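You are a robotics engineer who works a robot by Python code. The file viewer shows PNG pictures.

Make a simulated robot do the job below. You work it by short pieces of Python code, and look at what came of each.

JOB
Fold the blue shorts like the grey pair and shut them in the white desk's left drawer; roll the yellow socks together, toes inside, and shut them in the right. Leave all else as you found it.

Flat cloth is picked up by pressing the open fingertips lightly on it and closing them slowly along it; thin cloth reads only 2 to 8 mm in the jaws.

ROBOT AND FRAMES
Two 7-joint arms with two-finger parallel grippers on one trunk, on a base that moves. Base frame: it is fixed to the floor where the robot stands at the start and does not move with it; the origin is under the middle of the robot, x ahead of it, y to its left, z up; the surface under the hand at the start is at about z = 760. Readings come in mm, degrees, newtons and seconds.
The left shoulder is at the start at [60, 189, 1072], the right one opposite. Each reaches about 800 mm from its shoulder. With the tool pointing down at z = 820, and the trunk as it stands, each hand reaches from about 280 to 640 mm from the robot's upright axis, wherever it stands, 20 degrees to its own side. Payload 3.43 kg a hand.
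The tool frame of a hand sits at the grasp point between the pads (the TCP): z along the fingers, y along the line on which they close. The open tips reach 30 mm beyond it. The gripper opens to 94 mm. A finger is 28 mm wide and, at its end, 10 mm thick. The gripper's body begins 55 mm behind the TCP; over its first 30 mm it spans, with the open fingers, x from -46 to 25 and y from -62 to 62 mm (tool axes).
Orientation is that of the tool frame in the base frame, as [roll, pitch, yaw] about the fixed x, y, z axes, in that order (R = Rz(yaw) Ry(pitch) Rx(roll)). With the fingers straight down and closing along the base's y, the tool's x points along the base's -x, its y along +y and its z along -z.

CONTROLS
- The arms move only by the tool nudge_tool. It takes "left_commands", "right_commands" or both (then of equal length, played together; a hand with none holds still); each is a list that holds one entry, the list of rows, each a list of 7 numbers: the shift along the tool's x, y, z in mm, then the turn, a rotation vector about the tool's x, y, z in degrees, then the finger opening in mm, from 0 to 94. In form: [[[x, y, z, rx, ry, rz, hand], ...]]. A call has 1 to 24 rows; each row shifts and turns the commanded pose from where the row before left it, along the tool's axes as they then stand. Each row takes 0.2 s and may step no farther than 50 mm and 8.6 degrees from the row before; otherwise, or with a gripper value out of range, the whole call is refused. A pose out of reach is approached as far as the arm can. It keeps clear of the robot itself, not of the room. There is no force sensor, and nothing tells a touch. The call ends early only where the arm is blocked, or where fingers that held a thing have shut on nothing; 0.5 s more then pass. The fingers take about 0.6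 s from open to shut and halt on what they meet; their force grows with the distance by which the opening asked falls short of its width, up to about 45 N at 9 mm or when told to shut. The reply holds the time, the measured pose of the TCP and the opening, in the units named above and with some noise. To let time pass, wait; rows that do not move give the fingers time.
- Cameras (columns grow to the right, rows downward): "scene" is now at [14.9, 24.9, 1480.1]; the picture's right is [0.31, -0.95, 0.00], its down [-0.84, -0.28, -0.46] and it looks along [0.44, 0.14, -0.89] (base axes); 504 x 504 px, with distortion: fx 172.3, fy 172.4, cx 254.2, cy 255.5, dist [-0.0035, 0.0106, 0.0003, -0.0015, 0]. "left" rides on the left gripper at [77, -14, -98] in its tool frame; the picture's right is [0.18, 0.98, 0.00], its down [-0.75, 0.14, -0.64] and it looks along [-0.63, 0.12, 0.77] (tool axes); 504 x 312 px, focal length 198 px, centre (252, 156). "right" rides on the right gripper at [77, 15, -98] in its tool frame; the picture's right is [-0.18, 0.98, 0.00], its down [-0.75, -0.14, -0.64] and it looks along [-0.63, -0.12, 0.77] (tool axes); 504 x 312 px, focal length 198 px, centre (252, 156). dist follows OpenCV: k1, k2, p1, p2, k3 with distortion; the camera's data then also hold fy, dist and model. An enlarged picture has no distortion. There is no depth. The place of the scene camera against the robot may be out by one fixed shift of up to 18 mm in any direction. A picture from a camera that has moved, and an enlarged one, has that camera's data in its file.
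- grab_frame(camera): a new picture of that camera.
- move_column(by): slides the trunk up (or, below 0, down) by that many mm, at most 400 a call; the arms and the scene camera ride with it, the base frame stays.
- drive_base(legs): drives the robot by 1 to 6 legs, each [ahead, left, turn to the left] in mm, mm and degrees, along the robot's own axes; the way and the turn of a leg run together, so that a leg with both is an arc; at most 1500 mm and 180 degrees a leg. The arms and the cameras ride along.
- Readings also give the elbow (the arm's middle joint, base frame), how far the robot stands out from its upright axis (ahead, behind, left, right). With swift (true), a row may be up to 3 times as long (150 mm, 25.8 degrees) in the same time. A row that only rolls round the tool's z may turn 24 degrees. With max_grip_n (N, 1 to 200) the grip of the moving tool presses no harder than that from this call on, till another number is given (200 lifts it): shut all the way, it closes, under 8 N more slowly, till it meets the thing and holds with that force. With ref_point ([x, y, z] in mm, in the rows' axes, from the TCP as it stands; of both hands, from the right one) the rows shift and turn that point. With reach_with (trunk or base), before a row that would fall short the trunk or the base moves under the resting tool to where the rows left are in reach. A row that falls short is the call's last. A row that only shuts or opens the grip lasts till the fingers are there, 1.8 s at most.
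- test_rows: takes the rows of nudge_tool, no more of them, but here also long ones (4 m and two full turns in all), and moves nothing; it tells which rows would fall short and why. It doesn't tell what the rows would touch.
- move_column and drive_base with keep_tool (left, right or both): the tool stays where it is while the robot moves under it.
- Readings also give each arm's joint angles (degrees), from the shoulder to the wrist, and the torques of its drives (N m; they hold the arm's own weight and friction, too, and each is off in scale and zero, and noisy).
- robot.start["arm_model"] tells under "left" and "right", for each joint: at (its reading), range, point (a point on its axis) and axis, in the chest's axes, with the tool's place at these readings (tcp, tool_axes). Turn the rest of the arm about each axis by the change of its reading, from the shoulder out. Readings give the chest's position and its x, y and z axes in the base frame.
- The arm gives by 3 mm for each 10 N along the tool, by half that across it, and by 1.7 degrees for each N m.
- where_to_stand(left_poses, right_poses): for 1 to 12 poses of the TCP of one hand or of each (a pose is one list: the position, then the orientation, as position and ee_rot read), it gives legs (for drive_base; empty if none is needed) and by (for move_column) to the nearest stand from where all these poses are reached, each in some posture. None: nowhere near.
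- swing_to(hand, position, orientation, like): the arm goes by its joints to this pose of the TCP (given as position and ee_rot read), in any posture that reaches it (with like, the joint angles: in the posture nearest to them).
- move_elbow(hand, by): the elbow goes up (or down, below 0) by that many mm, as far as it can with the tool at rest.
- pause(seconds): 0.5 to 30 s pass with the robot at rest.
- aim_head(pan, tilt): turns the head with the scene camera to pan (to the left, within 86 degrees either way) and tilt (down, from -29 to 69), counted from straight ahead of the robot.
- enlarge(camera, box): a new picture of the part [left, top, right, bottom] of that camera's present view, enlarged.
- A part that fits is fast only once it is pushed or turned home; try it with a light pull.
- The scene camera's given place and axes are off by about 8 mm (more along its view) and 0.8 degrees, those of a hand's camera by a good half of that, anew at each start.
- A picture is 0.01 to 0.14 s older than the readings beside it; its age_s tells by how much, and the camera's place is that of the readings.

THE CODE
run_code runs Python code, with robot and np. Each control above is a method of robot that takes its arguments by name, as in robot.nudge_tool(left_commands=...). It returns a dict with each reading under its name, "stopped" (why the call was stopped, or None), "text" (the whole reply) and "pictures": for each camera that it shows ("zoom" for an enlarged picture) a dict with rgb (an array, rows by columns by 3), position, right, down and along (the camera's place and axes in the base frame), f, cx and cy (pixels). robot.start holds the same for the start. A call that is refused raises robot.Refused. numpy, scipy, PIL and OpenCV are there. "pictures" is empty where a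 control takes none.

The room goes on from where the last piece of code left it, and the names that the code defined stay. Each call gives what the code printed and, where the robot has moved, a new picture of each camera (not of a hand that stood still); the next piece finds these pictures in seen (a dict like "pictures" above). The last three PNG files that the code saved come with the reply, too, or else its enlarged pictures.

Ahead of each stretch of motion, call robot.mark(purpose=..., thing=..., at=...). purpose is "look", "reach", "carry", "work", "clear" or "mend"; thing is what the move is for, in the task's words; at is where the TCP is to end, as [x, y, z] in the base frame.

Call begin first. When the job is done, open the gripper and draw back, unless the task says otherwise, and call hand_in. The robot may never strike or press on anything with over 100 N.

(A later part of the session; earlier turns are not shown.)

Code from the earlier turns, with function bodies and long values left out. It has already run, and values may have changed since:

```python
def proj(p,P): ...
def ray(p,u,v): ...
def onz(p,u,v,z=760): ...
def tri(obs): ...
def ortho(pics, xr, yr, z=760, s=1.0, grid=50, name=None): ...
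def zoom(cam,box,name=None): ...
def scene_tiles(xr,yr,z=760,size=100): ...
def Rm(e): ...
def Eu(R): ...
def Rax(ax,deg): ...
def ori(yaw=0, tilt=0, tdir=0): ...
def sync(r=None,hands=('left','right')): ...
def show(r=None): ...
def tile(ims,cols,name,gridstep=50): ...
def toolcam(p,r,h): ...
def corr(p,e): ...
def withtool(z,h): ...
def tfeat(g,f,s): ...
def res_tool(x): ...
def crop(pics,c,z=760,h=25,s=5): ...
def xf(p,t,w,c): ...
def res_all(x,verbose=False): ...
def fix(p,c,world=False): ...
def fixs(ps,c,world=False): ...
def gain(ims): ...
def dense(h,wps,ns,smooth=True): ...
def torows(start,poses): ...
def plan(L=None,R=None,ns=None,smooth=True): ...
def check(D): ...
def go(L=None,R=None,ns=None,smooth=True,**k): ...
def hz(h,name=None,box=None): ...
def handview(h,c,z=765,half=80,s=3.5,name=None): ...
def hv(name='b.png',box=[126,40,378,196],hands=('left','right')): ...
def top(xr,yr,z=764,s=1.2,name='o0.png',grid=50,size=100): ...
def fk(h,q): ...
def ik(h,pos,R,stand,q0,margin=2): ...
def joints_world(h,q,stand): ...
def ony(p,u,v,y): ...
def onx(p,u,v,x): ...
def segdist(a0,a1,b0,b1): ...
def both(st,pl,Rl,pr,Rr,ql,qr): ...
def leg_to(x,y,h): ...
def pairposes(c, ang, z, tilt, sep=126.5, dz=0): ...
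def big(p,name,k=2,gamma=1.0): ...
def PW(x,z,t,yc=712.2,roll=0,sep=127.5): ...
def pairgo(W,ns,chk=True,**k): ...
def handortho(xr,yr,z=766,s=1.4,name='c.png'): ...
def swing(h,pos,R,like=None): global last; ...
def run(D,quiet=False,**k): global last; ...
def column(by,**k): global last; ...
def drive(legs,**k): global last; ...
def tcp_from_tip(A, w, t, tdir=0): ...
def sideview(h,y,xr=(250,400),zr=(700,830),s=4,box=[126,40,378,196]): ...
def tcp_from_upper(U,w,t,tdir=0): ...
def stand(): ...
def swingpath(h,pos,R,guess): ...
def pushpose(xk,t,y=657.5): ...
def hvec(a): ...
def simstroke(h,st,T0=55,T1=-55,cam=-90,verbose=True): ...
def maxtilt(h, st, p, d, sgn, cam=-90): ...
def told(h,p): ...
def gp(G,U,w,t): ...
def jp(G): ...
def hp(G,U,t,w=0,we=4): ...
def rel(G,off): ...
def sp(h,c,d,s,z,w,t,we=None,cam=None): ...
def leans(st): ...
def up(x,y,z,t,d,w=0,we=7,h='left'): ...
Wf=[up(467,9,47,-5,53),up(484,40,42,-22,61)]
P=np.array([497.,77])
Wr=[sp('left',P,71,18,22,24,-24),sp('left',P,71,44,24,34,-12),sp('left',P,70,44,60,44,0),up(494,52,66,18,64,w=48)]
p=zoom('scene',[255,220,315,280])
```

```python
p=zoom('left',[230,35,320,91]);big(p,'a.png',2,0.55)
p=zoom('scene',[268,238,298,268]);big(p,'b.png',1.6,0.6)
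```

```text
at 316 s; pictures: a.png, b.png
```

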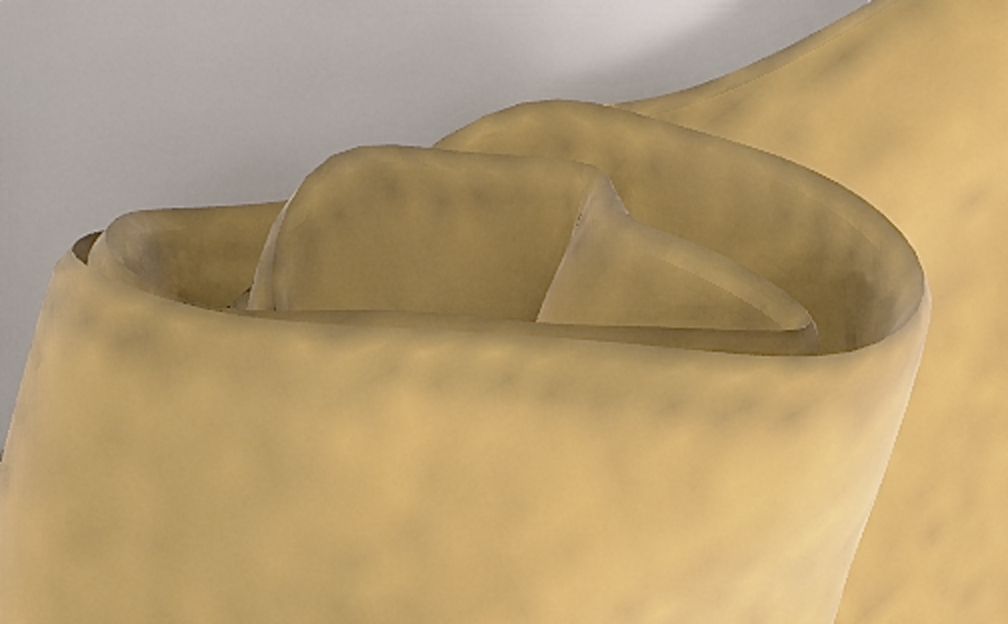

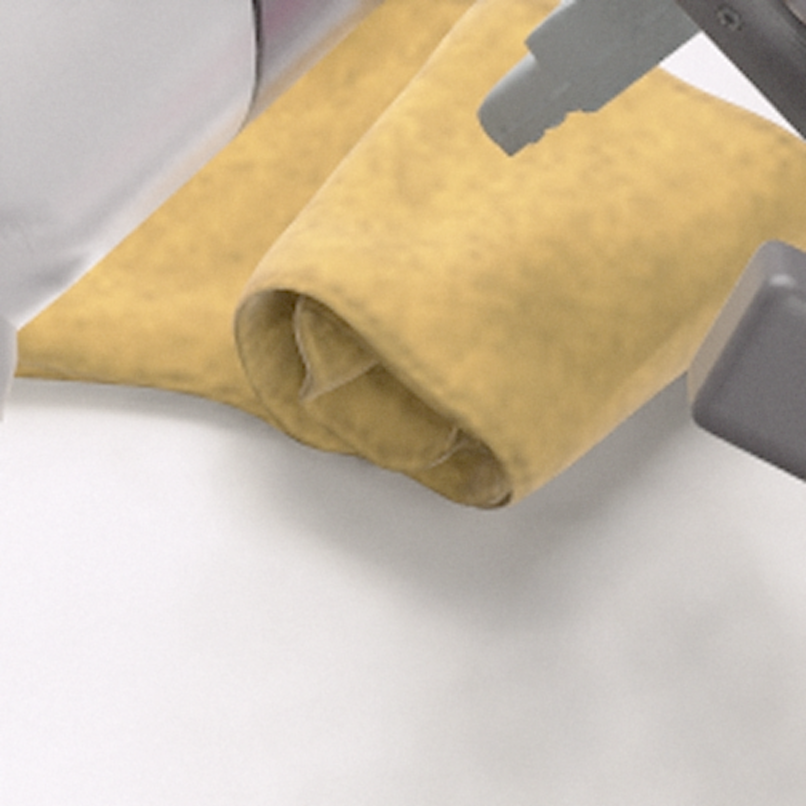

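```python
C4=np.array([488,18.5]);D4=62
Wp=[sp('left',C4,D4,31,44,48,21),sp('left',C4,D4,31,19.5,46,20.5),sp('left',C4,D4,31,19,27,30),sp('left',C4,D4,28,19,0,31,we=15),sp('left',C4,D4,26,19.5,0,30,we=10)]
robot.mark(purpose='work',thing='yellow socks',at=[float(v) for v in Wp[-1][0]])
go(L=Wp,ns=[2,2,4,3,3],max_grip_n=12)
p=zoom('left',[170,40,360,200]);big(p,'a.png',1.5,0.7)
go(L=[up(500,52,43,12,67)],ns=[3])
p=zoom('left',[170,30,360,190]);big(p,'b.png',1.5,0.7)
p=zoom('scene',[255,220,315,280]);big(p,'c.png',1.2,0.8)
```

```text
t 318.8 stopped None base [49.9, 41.3, 0.2] chest z 1081.9 out [480.0, 260.0, 280.0, 490.0]
  left [494.4, 28.9, 802.5] [149.9, 0.0, 151.9] w 13.9 | cmd [494.1  27.  802.9] 
     q [-40.7, 57.4, 6.3, 89.7, -45.3, 43.5, 50.8] tau [-0.35, -14.06, -9.07, -2.84, -0.18, 0.46, -0.03]
  right [412.9, -359.6, 949.7] [180.0, 0.0, -115.1] w 48.6 | cmd [ 412.4 -359.   950.2] 
     q [34.5, 19.7, 14.3, 106.9, -0.1, 39.0, -99.4] tau [-0.36, -10.35, -7.9, -4.24, -0.04, -0.06, 0.04]
t 320.1 stopped None base [49.9, 41.3, 0.2] chest z 1081.9 out [490.0, 260.0, 280.0, 490.0]
  left [499.6, 47.6, 830.5] [167.9, 0.1, 157.1] w 10.5 | cmd [499.2  45.7 831.5] 
     q [-30.5, 49.6, 4.3, 96.6, -22.5, 32.9, 27.0] tau [-0.1, -13.56, -9.46, -3.13, -0.02, 0.22, 0.04]
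  right [413.0, -359.3, 949.8] [180.0, -0.1, -115.1] w 48.6 | cmd [ 412.4 -359.   950.2] 
     q [34.6, 19.8, 14.3, 106.8, -0.1, 39.0, -99.5] tau [-0.06, -9.93, -8.3, -3.83, 0.01, -0.09, 0.05]
at 320 s; pictures: scene, left, a.png, b.png, c.png
```

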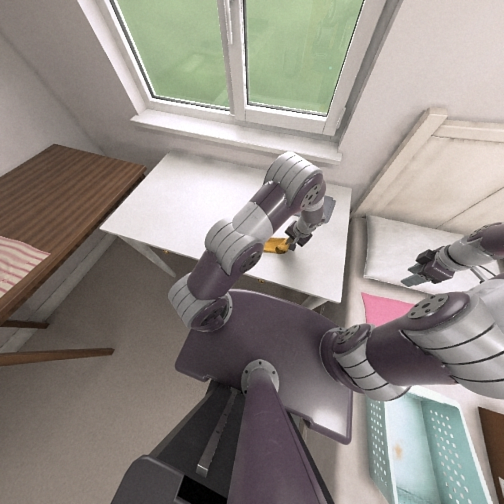

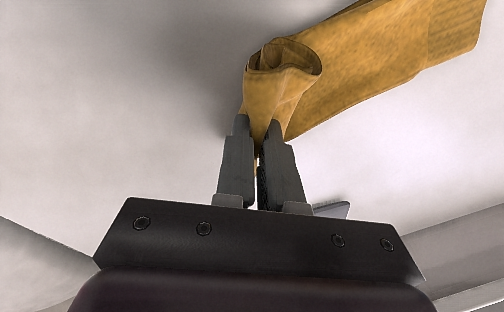

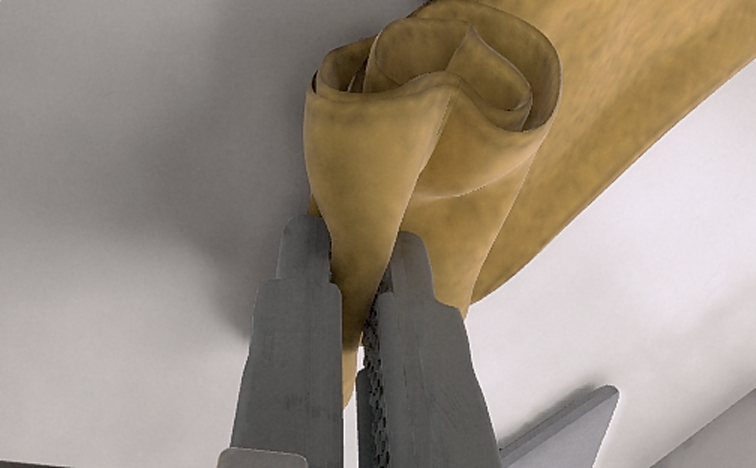

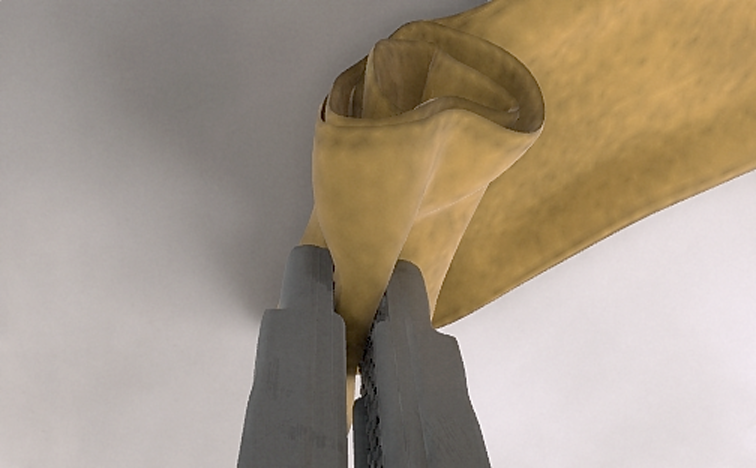

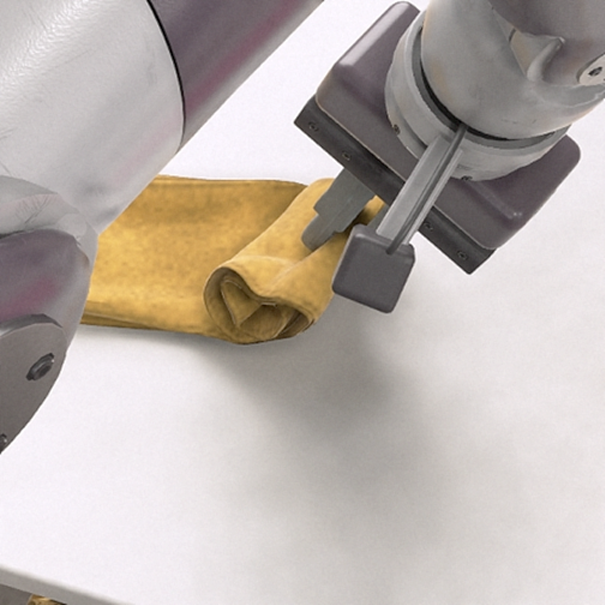

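```python
robot.mark(purpose='work',thing='yellow socks',at=[float(v) for v in up(489,166,29,-42,98)[0]])
go(L=[up(503,82,55,-5,77,we=10),up(499,118,52,-22,89,we=10)],ns=[3,3])
p=zoom('left',[170,20,360,180]);big(p,'a.png',1.5,0.7)
top((400,600),(-40,290),z=770,s=2.6,name='b.png')
```

```text
t 321.9 stopped None base [49.9, 41.3, 0.2] chest z 1081.9 out [510.0, 260.0, 260.0, 490.0]
  left [503.5, 128.8, 840.6] [-157.9, 0.0, 179.1] w 10.2 | cmd [502.1 127.2 841.6] 
     q [-3.2, 42.7, 10.7, 103.2, 47.0, 31.0, -40.0] tau [-0.39, -12.41, -8.64, -2.59, 0.08, 0.23, 0.11]
  right [413.0, -359.4, 949.7] [180.0, -0.1, -115.1] w 48.6 | cmd [ 412.4 -359.   950.2] 
     q [34.6, 19.8, 14.3, 106.8, -0.1, 39.0, -99.5] tau [-0.42, -10.64, -8.37, -4.35, -0.07, -0.02, 0.07]
at 322 s; pictures: scene, left, a.png, b.png
```

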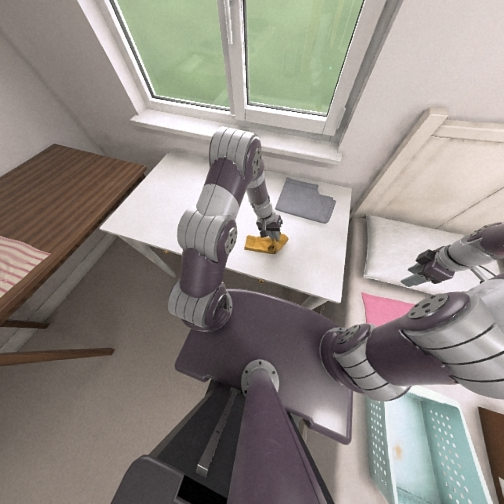

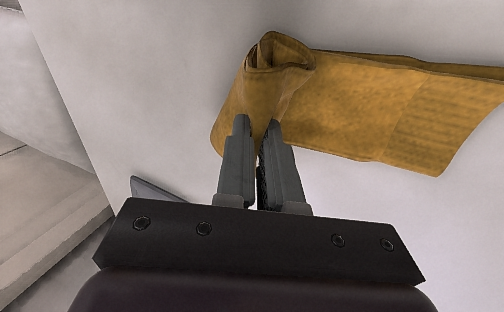

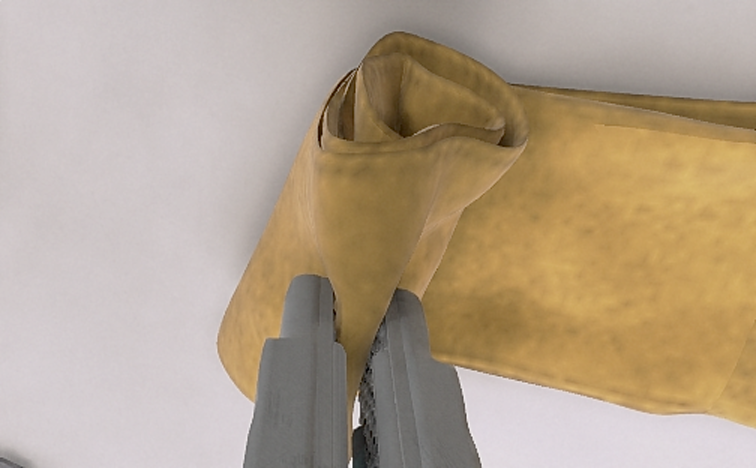

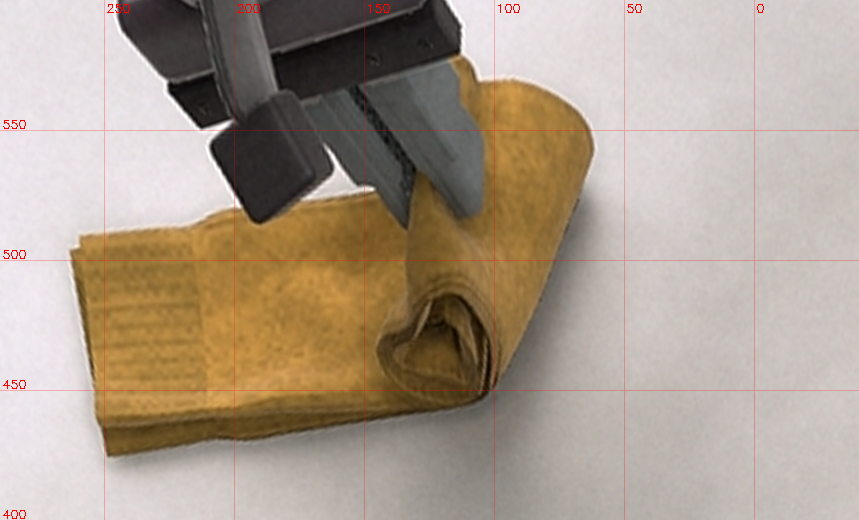

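```python
go(L=[up(488,150,41,-35,97,we=10),up(483,166,31,-42,101,we=10)],ns=[3,2])
p=zoom('left',[160,10,360,180]);big(p,'a.png',1.5,0.7)
top((400,600),(-10,290),z=770,s=2.8,name='b.png')
```

```text
t 323.9 stopped None base [49.9, 41.3, 0.2] chest z 1083.5 out [470.0, 260.0, 330.0, 490.0]
  left [483.7, 186.1, 815.4] [-137.9, 0.2, -168.8] w 9.9 | cmd [482.9 184.7 816.5] 
     q [14.9, 46.9, 18.0, 104.4, 75.3, 43.8, -75.0] tau [-0.5, -13.13, -7.57, -1.38, 0.13, 0.7, 0.1]
  right [413.2, -359.0, 949.9] [180.0, -0.1, -115.1] w 48.6 | cmd [ 412.4 -359.   950.2] 
     q [34.6, 18.7, 16.6, 105.4, -0.1, 39.1, -99.5] tau [-0.32, -11.02, -8.25, -4.25, 0.0, -0.08, 0.07]
at 324 s; pictures: scene, left, a.png, b.png
```

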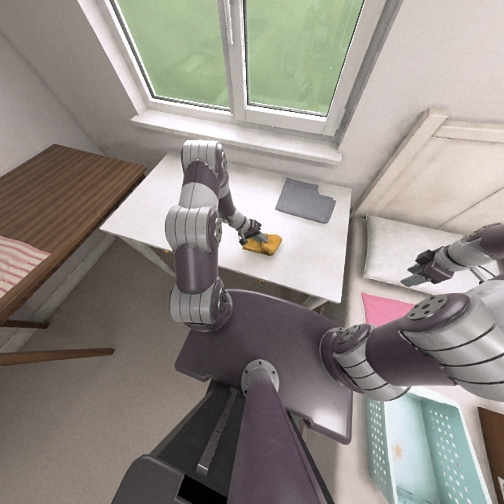

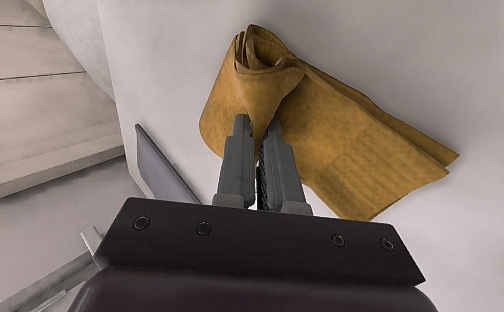

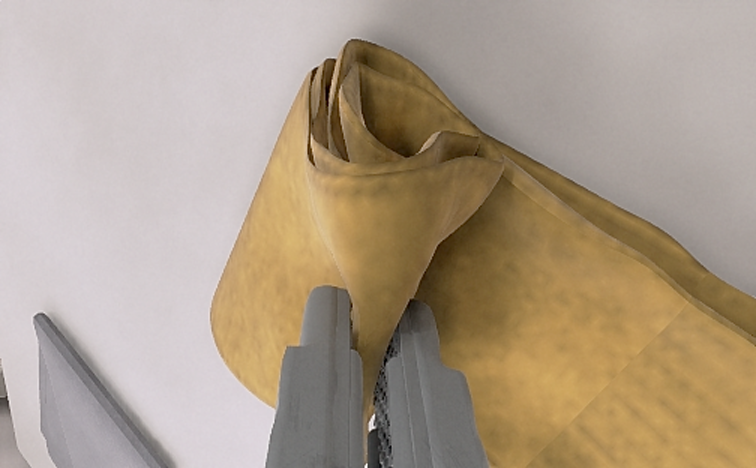

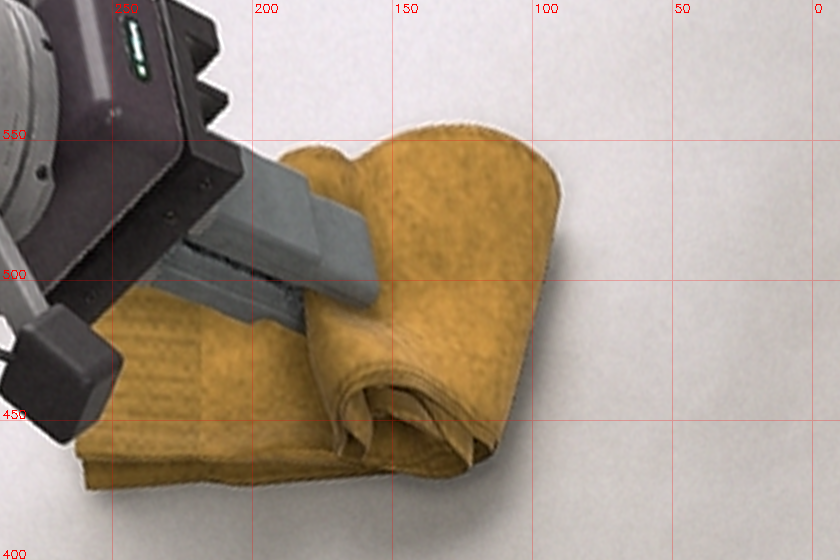

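```python
P=np.array([483.,166])
Wr=[sp('left',P,101,18,27,26,-26),sp('left',P,100,44,30,36,-12),sp('left',P,96,42,70,46,0),up(490,136,78,17,84,w=50)]
robot.mark(purpose='work',thing='yellow socks',at=[float(v) for v in Wr[-1][0]])
go(L=Wr,ns=[3,3,2,4])
p=zoom('left',[170,30,370,200]);big(p,'b.png',1.6,0.7);img,ps=handview('left',(485,170),z=778,half=100,s=3.3,name='a.png')
top((400,600),(-10,290),z=778,s=2.6,name='c.png')
```

```text
t 327.1 stopped None base [49.9, 41.3, 0.2] chest z 1083.4 out [490.0, 260.0, 280.0, 490.0]
  left [490.1, 106.9, 858.3] [163.1, 0.0, 174.2] w 49.3 | cmd [489.6 106.1 859.3] 
     q [-25.7, 48.0, -2.5, 105.8, -26.7, 37.5, 42.6] tau [0.31, -13.85, -8.22, -2.82, -0.08, 0.16, 0.01]
  right [413.2, -359.1, 949.8] [180.0, -0.1, -115.1] w 48.6 | cmd [ 412.4 -359.   950.2] 
     q [34.5, 18.7, 16.6, 105.5, -0.1, 39.1, -99.4] tau [0.07, -10.13, -8.37, -4.63, 0.0, -0.06, 0.05]
at 327 s; pictures: scene, left, b.png, a.png, c.png
```

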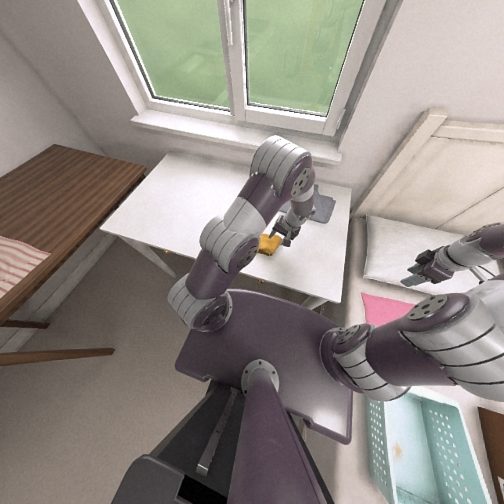

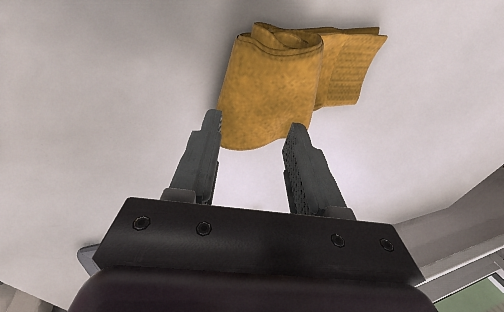

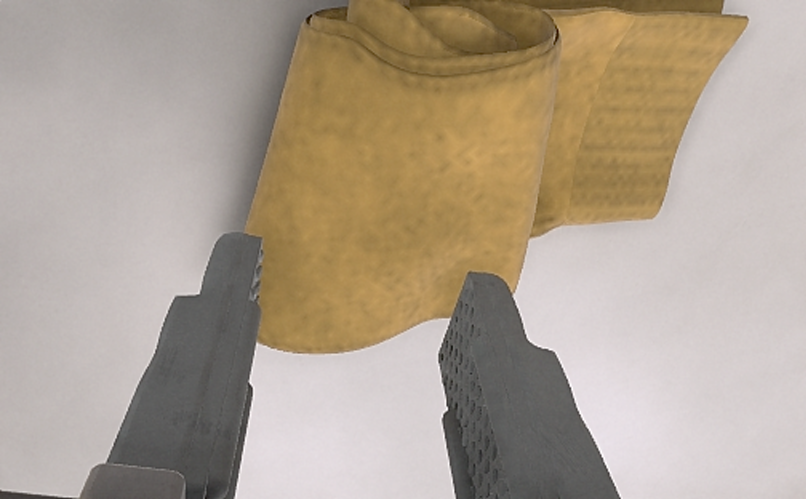

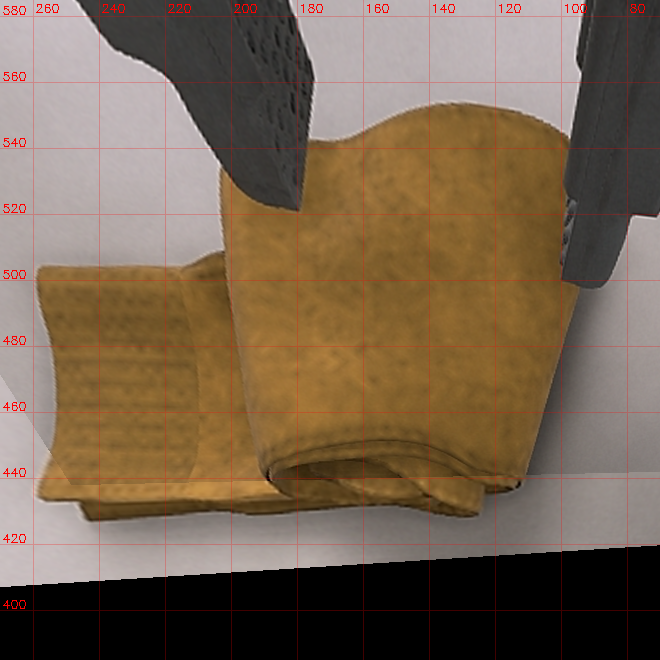

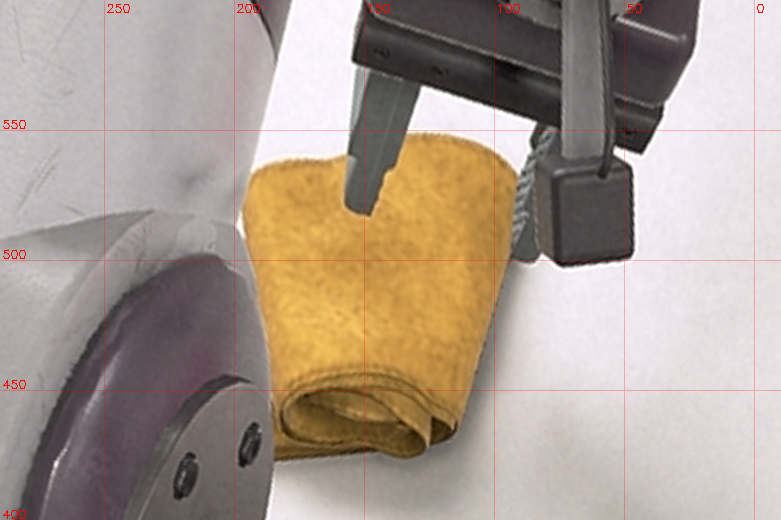

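```python
C5=np.array([480,101.]);D5=80
Wp=[sp('left',C5,D5,39,50,56,19),sp('left',C5,D5,39,22,55,19.6),sp('left',C5,D5,39,21.5,32,30),sp('left',C5,D5,35,21,0,31,we=19),sp('left',C5,D5,33,21.5,0,30,we=14)]
robot.mark(purpose='work',thing='yellow socks',at=[float(v) for v in Wp[-1][0]])
go(L=Wp,ns=[2,2,4,3,3],max_grip_n=12)
p=zoom('left',[170,20,360,180]);big(p,'a.png',1.5,0.7)
go(L=[up(485,143,48,13,85,we=14)],ns=[3])
p=zoom('left',[170,20,360,180]);big(p,'b.png',1.5,0.7)
p=zoom('scene',[240,215,300,275]);big(p,'c.png',1.2,0.8)
```

```text
t 330.4 stopped None base [49.9, 41.3, 0.2] chest z 1083.4 out [480.0, 260.0, 280.0, 490.0]
  left [485.2, 115.5, 803.7] [149.8, 0.0, 169.8] w 22.1 | cmd [485.1 115.4 803.9] 
     q [-30.8, 56.9, 2.3, 99.9, -44.8, 41.9, 60.2] tau [-0.49, -13.26, -8.07, -2.18, -0.1, 0.5, -0.01]
  right [412.8, -359.4, 949.7] [180.0, -0.1, -115.1] w 48.6 | cmd [ 412.4 -359.   950.2] 
     q [34.5, 18.7, 16.6, 105.5, -0.1, 39.1, -99.4] tau [-0.13, -10.85, -8.28, -4.25, -0.06, -0.04, 0.07]
t 331.8 stopped None base [49.8, 41.3, 0.2] chest z 1083.4 out [490.0, 260.0, 270.0, 490.0]
  left [487.3, 132.6, 835.3] [167.1, 0.1, 174.7] w 9.9 | cmd [486.8 132.1 835.5] 
     q [-20.7, 47.5, 0.9, 108.1, -26.1, 29.3, 39.0] tau [0.01, -12.86, -8.82, -2.74, -0.09, 0.23, 0.02]
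  right [412.8, -359.2, 949.7] [180.0, 0.0, -115.1] w 48.6 | cmd [ 412.4 -359.   950.2] 
     q [34.6, 18.7, 16.6, 105.4, 0.0, 39.1, -99.5] tau [-0.24, -10.45, -7.99, -4.46, -0.13, -0.13, 0.09]
at 332 s; pictures: scene, left, a.png, b.png, c.png
```

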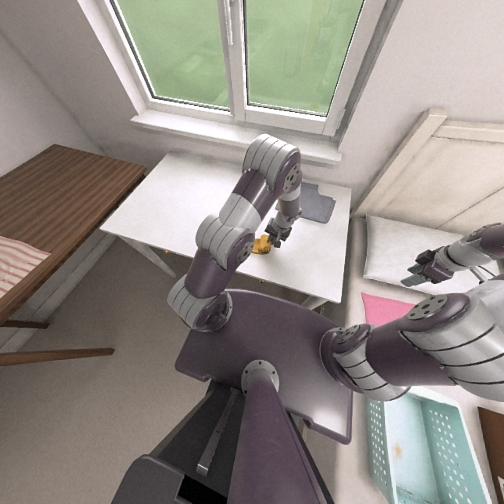

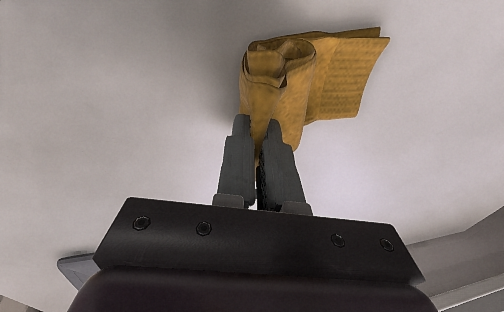

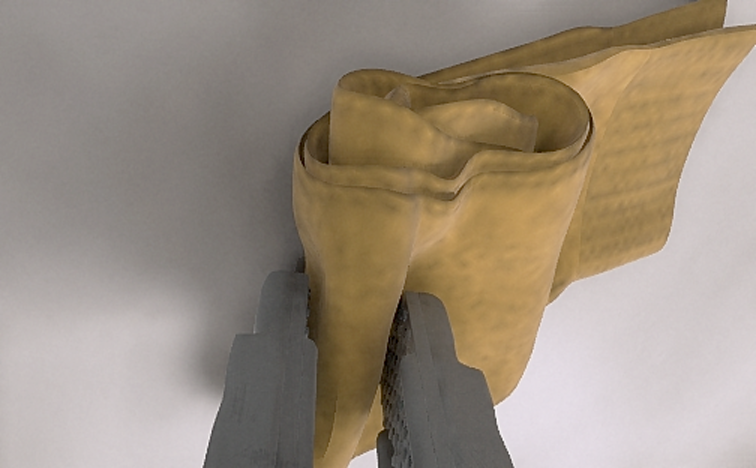

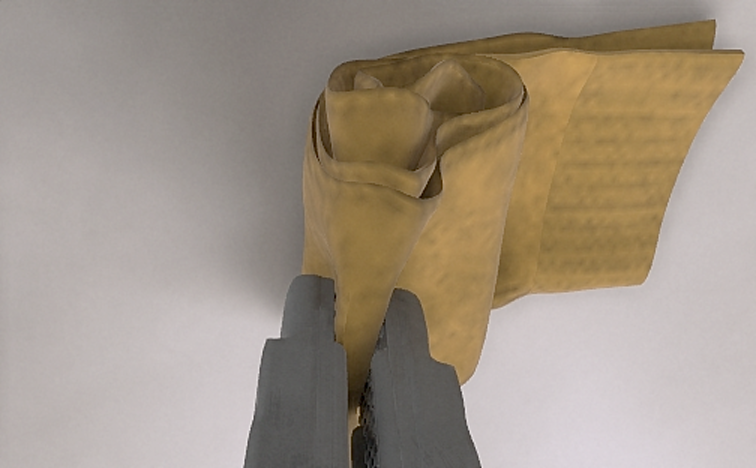

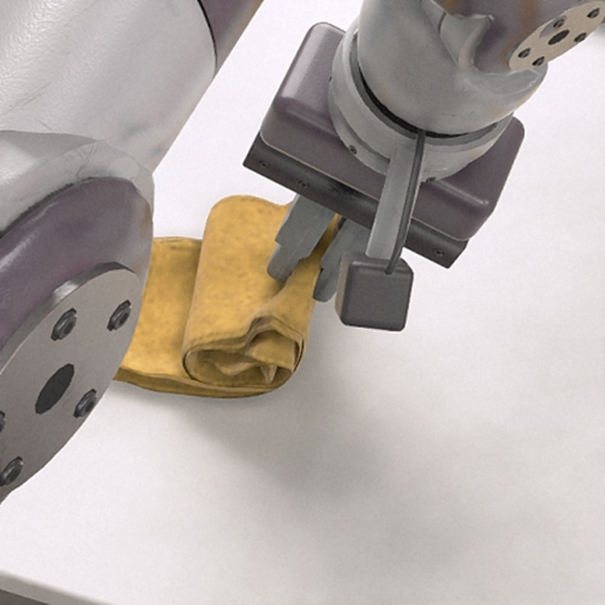

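```python
robot.mark(purpose='work',thing='yellow socks',at=[float(v) for v in up(469,250,35,-42,109)[0]])
go(L=[up(484,178,64,-5,93,we=10),up(479,212,59,-22,101,we=10)],ns=[3,3])
p=zoom('left',[170,10,360,170]);big(p,'a.png',1.5,0.7)
top((400,600),(40,320),z=772,s=2.8,name='b.png')
```

```text
t 333.6 stopped None base [49.9, 41.3, 0.2] chest z 1083.4 out [470.0, 260.0, 320.0, 490.0]
  left [481.3, 221.7, 848.4] [-158.1, 0.0, -168.8] w 9.5 | cmd [480.7 221.1 848.6] 
     q [10.9, 40.5, 7.7, 113.3, 52.0, 28.4, -48.1] tau [-0.63, -11.82, -7.76, -2.59, 0.11, 0.28, 0.11]
  right [412.8, -359.2, 949.7] [180.0, -0.1, -115.1] w 48.6 | cmd [ 412.4 -359.   950.2] 
     q [34.6, 18.7, 16.6, 105.4, -0.1, 39.1, -99.5] tau [-0.48, -10.58, -8.41, -3.96, 0.02, -0.04, 0.09]
at 334 s; pictures: scene, left, a.png, b.png
```

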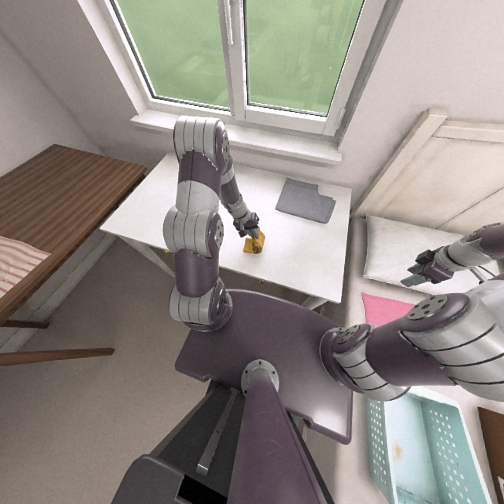

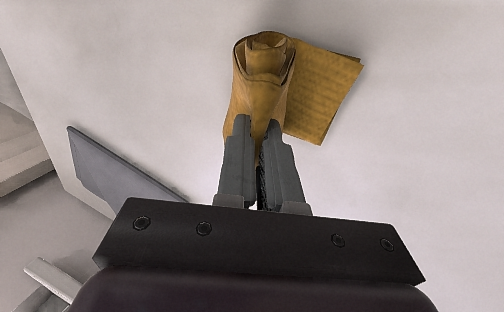

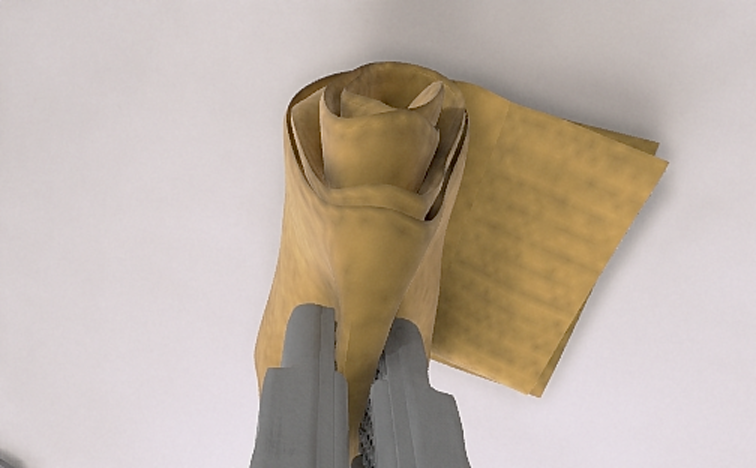

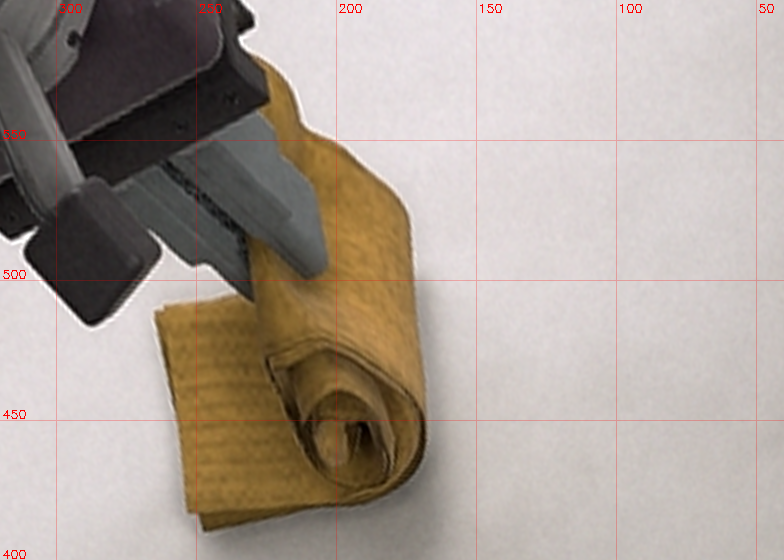

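```python
go(L=[up(469,241,45,-35,104,we=10),up(462,256,36,-42,105,we=10)],ns=[3,2])
p=zoom('left',[170,10,360,170]);big(p,'a.png',1.5,0.7)
top((390,590),(90,370),z=772,s=2.8,name='b.png')
```

```text
t 337.6 stopped None base [49.9, 41.3, 0.2] chest z 1083.4 out [450.0, 260.0, 420.0, 490.0]
  left [461.7, 275.9, 821.1] [-138.1, 0.3, -165.1] w 9.5 | cmd [460.8 274.4 821.5] 
     q [29.6, 48.1, 14.3, 106.1, 64.6, 45.8, -75.0] tau [0.42, -12.46, -7.7, -1.6, 0.12, 0.7, 0.11]
  right [413.0, -358.5, 950.0] [180.0, -0.1, -115.1] w 48.6 | cmd [ 412.4 -359.   950.2] 
     q [34.6, 18.7, 16.6, 105.4, -0.1, 39.1, -99.5] tau [-0.53, -10.94, -8.32, -4.53, -0.05, -0.08, 0.08]
at 338 s; pictures: scene, left, a.png, b.png
```

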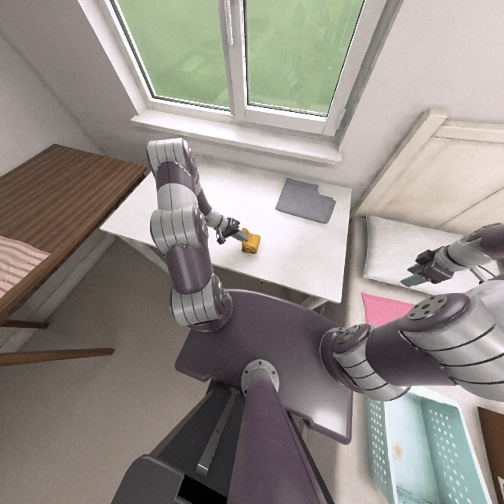

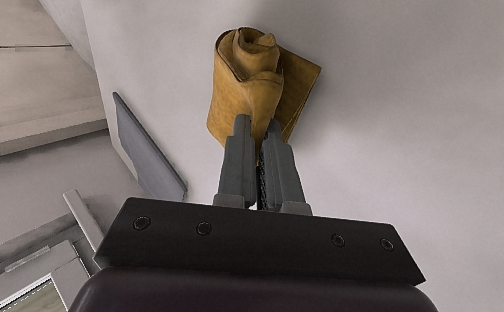

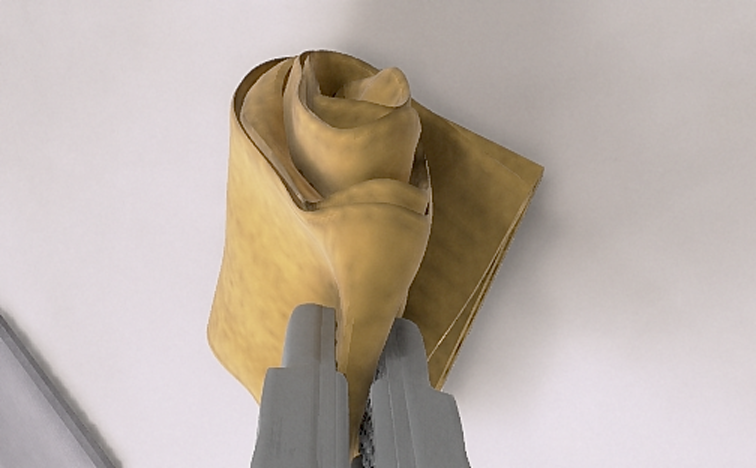

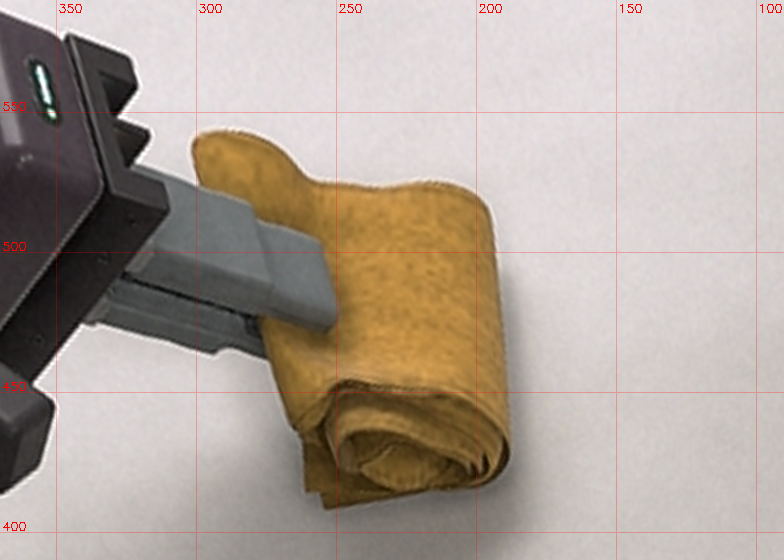

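```python
P=np.array([462.,256])
Wr=[sp('left',P,105,20,31,28,-26),sp('left',P,104,42,35,38,-12),sp('left',P,102,40,76,52,0),up(464,245,90,18,98,w=68)]
robot.mark(purpose='reach',thing='rolled yellow socks',at=[float(v) for v in Wr[-1][0]])
go(L=Wr,ns=[3,2,2,4])
p=zoom('left',[160,10,370,200]);big(p,'b.png',1.6,0.7);img,ps=handview('left',(470,235),z=782,half=90,s=3.3,name='a.png')
top((280,590),(60,370),z=778,s=2.4,name='c.png')
```

```text
t 340.3 stopped None base [49.9, 41.3, 0.2] chest z 1083.3 out [490.0, 260.0, 270.0, 490.0]
  left [473.7, 207.3, 867.2] [161.9, 0.2, -172.1] w 68.3 | cmd [472.8 206.4 867.9] 
     q [-12.7, 41.8, 0.9, 113.1, -31.0, 34.6, 48.0] tau [0.24, -12.72, -7.78, -2.25, -0.04, 0.21, -0.01]
  right [412.9, -359.4, 949.7] [180.0, -0.1, -115.1] w 48.6 | cmd [ 412.4 -359.   950.2] 
     q [34.6, 18.7, 16.6, 105.4, -0.1, 39.1, -99.5] tau [-0.08, -10.41, -8.55, -4.54, 0.01, -0.03, 0.03]
at 340 s; pictures: scene, left, b.png, a.png, c.png
```

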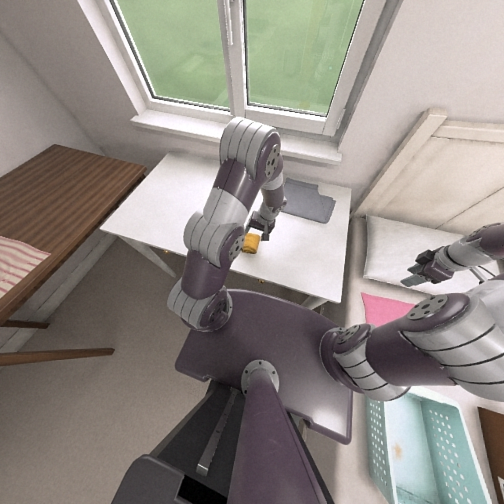

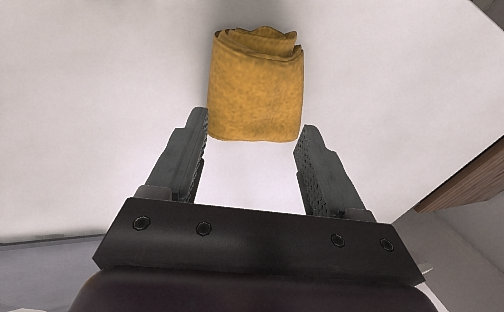

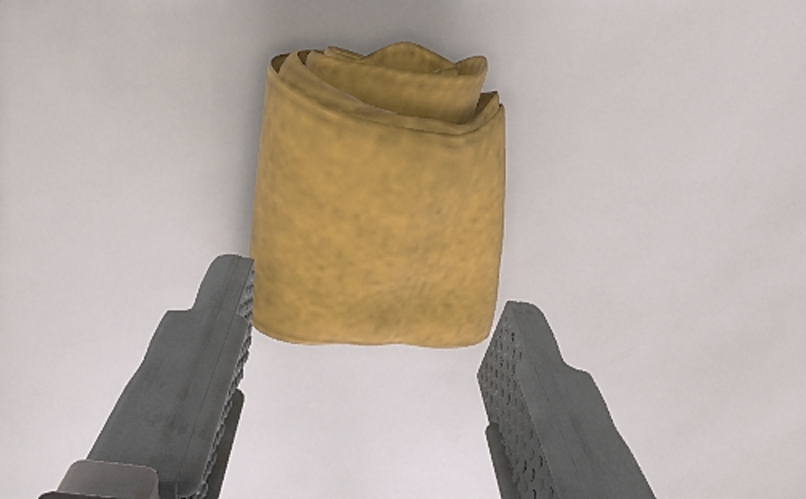

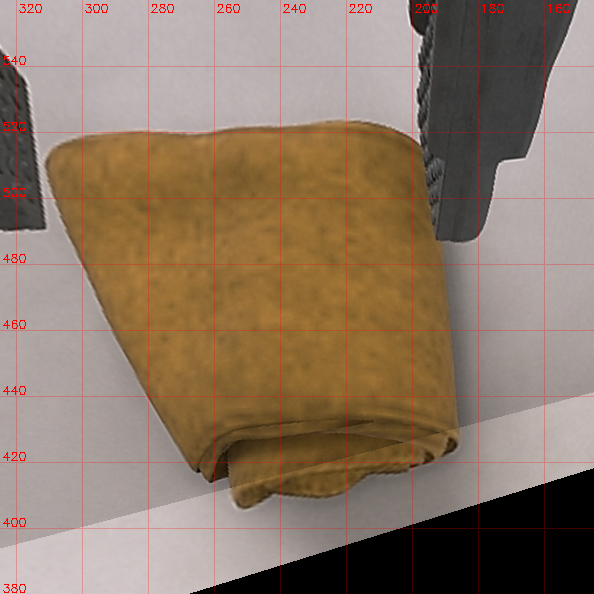

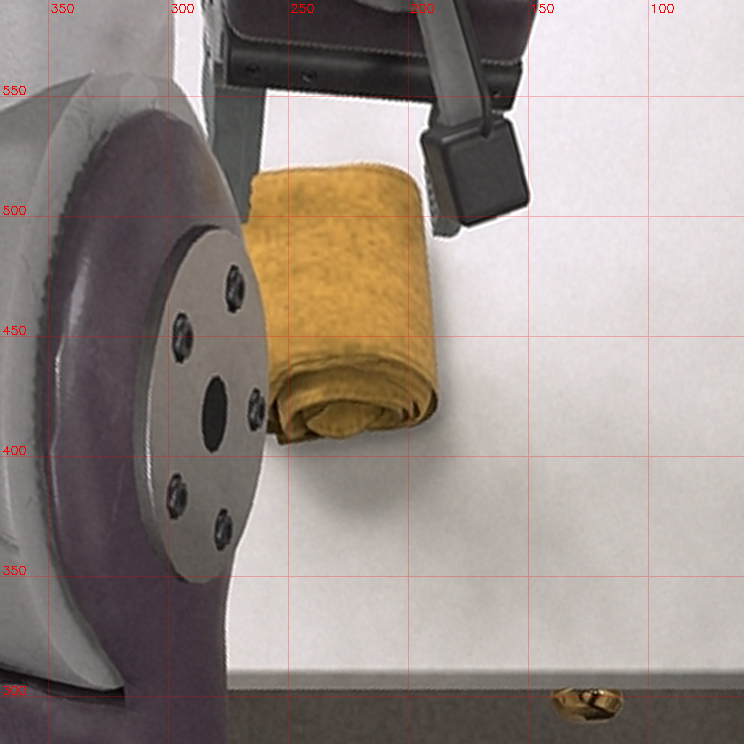

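```python
C6=np.array([459,189.]);D6=96
Wp=[sp('left',C6,D6,70,58,82,15),sp('left',C6,D6,70,22,82,13.6),sp('left',C6,D6,61,20,56,17.3),sp('left',C6,D6,55,20,38,24),sp('left',C6,D6,53,20,0,26,we=30),sp('left',C6,D6,52,20,0,26,we=27)]
robot.mark(purpose='reach',thing='rolled yellow socks',at=[float(v) for v in Wp[-1][0]])
go(L=Wp,ns=[2,3,3,3,3,5],max_grip_n=10)
p=zoom('left',[160,10,370,200]);big(p,'a.png',1.6,0.7)
p=zoom('scene',[225,212,285,272]);big(p,'c.png',1.2,0.8)
print(robot.grab_frame(camera='left')['text'][:600])
```

```text
t 344.5 stopped None base [49.9, 41.4, 0.2] chest z 1083.2 out [470.0, 260.0, 270.0, 490.0]
  left [460.4, 219.3, 800.3] [154.1, -0.2, -174.2] w 38.8 | cmd [459.2 218.2 800.9] 
     q [-15.2, 49.7, 8.7, 107.7, -47.6, 33.3, 65.7] tau [-0.22, -12.28, -7.33, -1.73, -0.08, 0.53, 0.01]
  right [413.0, -359.5, 949.7] [180.0, -0.1, -115.1] w 48.6 | cmd [ 412.4 -359.   950.2] 
     q [34.6, 18.7, 16.6, 105.4, -0.1, 39.2, -99.5] tau [-0.25, -10.91, -8.56, -4.47, -0.08, -0.12, 0.05]
taken
at 345 s; pictures: scene, left, a.png, c.png
```

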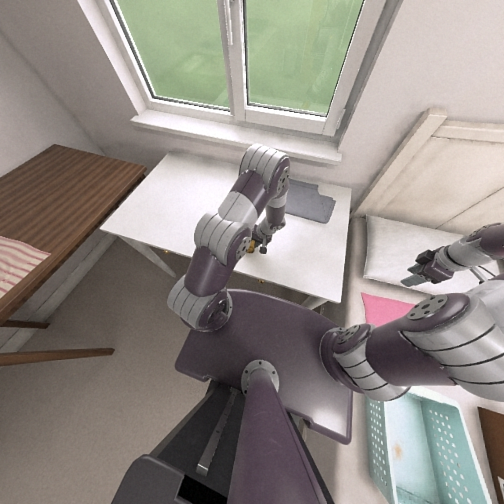

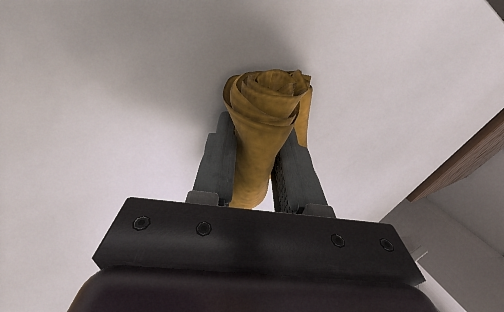

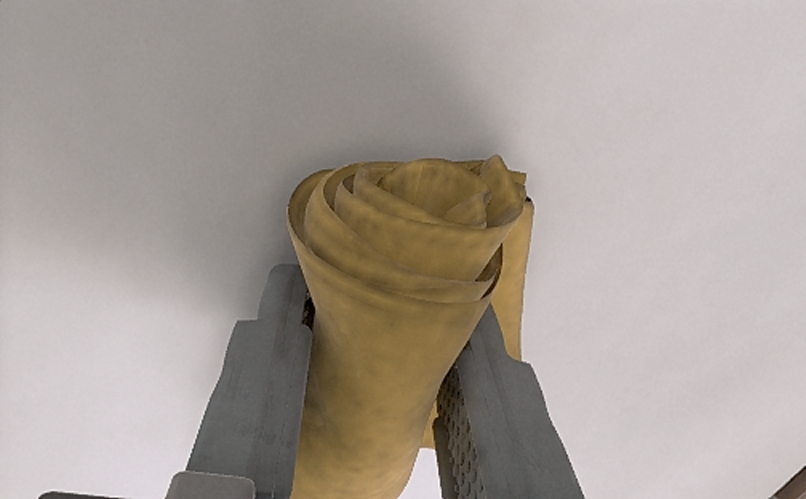

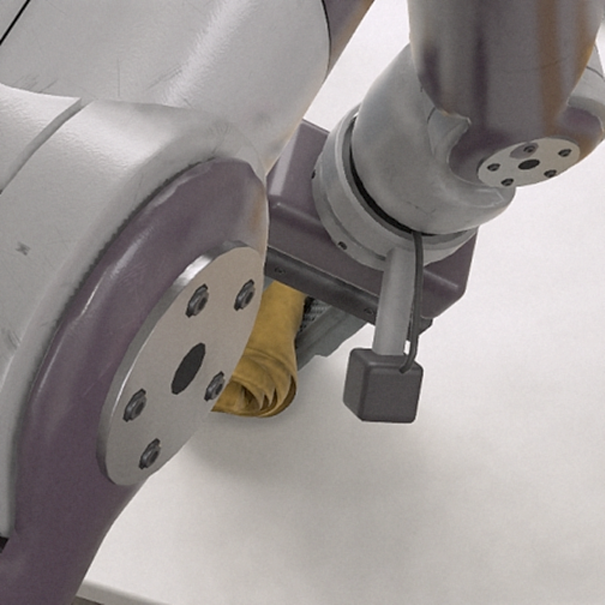

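```python
robot.mark(purpose='carry',thing='rolled yellow socks',at=[float(v) for v in sp('left',C6,D6,52,60,0,15,we=26)[0]])
go(L=[sp('left',C6,D6,52,23.5,0,26,we=27),sp('left',C6,D6,52,24.5,0,25,we=27)],ns=[1,4],max_grip_n=10)
p=zoom('left',[160,10,370,200]);big(p,'a.png',1.4,0.7)
```

```text
t 346.5 stopped None base [49.9, 41.3, 0.2] chest z 1083.3 out [470.0, 260.0, 270.0, 490.0]
  left [459.7, 219.4, 805.5] [155.1, -0.2, -174.3] w 20.1 | cmd [459.2 218.6 805.9] 
     q [-14.7, 48.5, 8.6, 108.6, -46.9, 32.6, 64.4] tau [0.48, -12.32, -7.32, -1.31, -0.08, 0.35, -0.02]
  right [412.9, -359.6, 949.7] [180.0, -0.1, -115.1] w 48.6 | cmd [ 412.4 -359.   950.2] 
     q [34.6, 18.7, 16.6, 105.4, -0.1, 39.1, -99.5] tau [0.02, -10.31, -8.57, -4.45, -0.02, -0.03, 0.06]
at 346 s; pictures: scene, left, a.png
```

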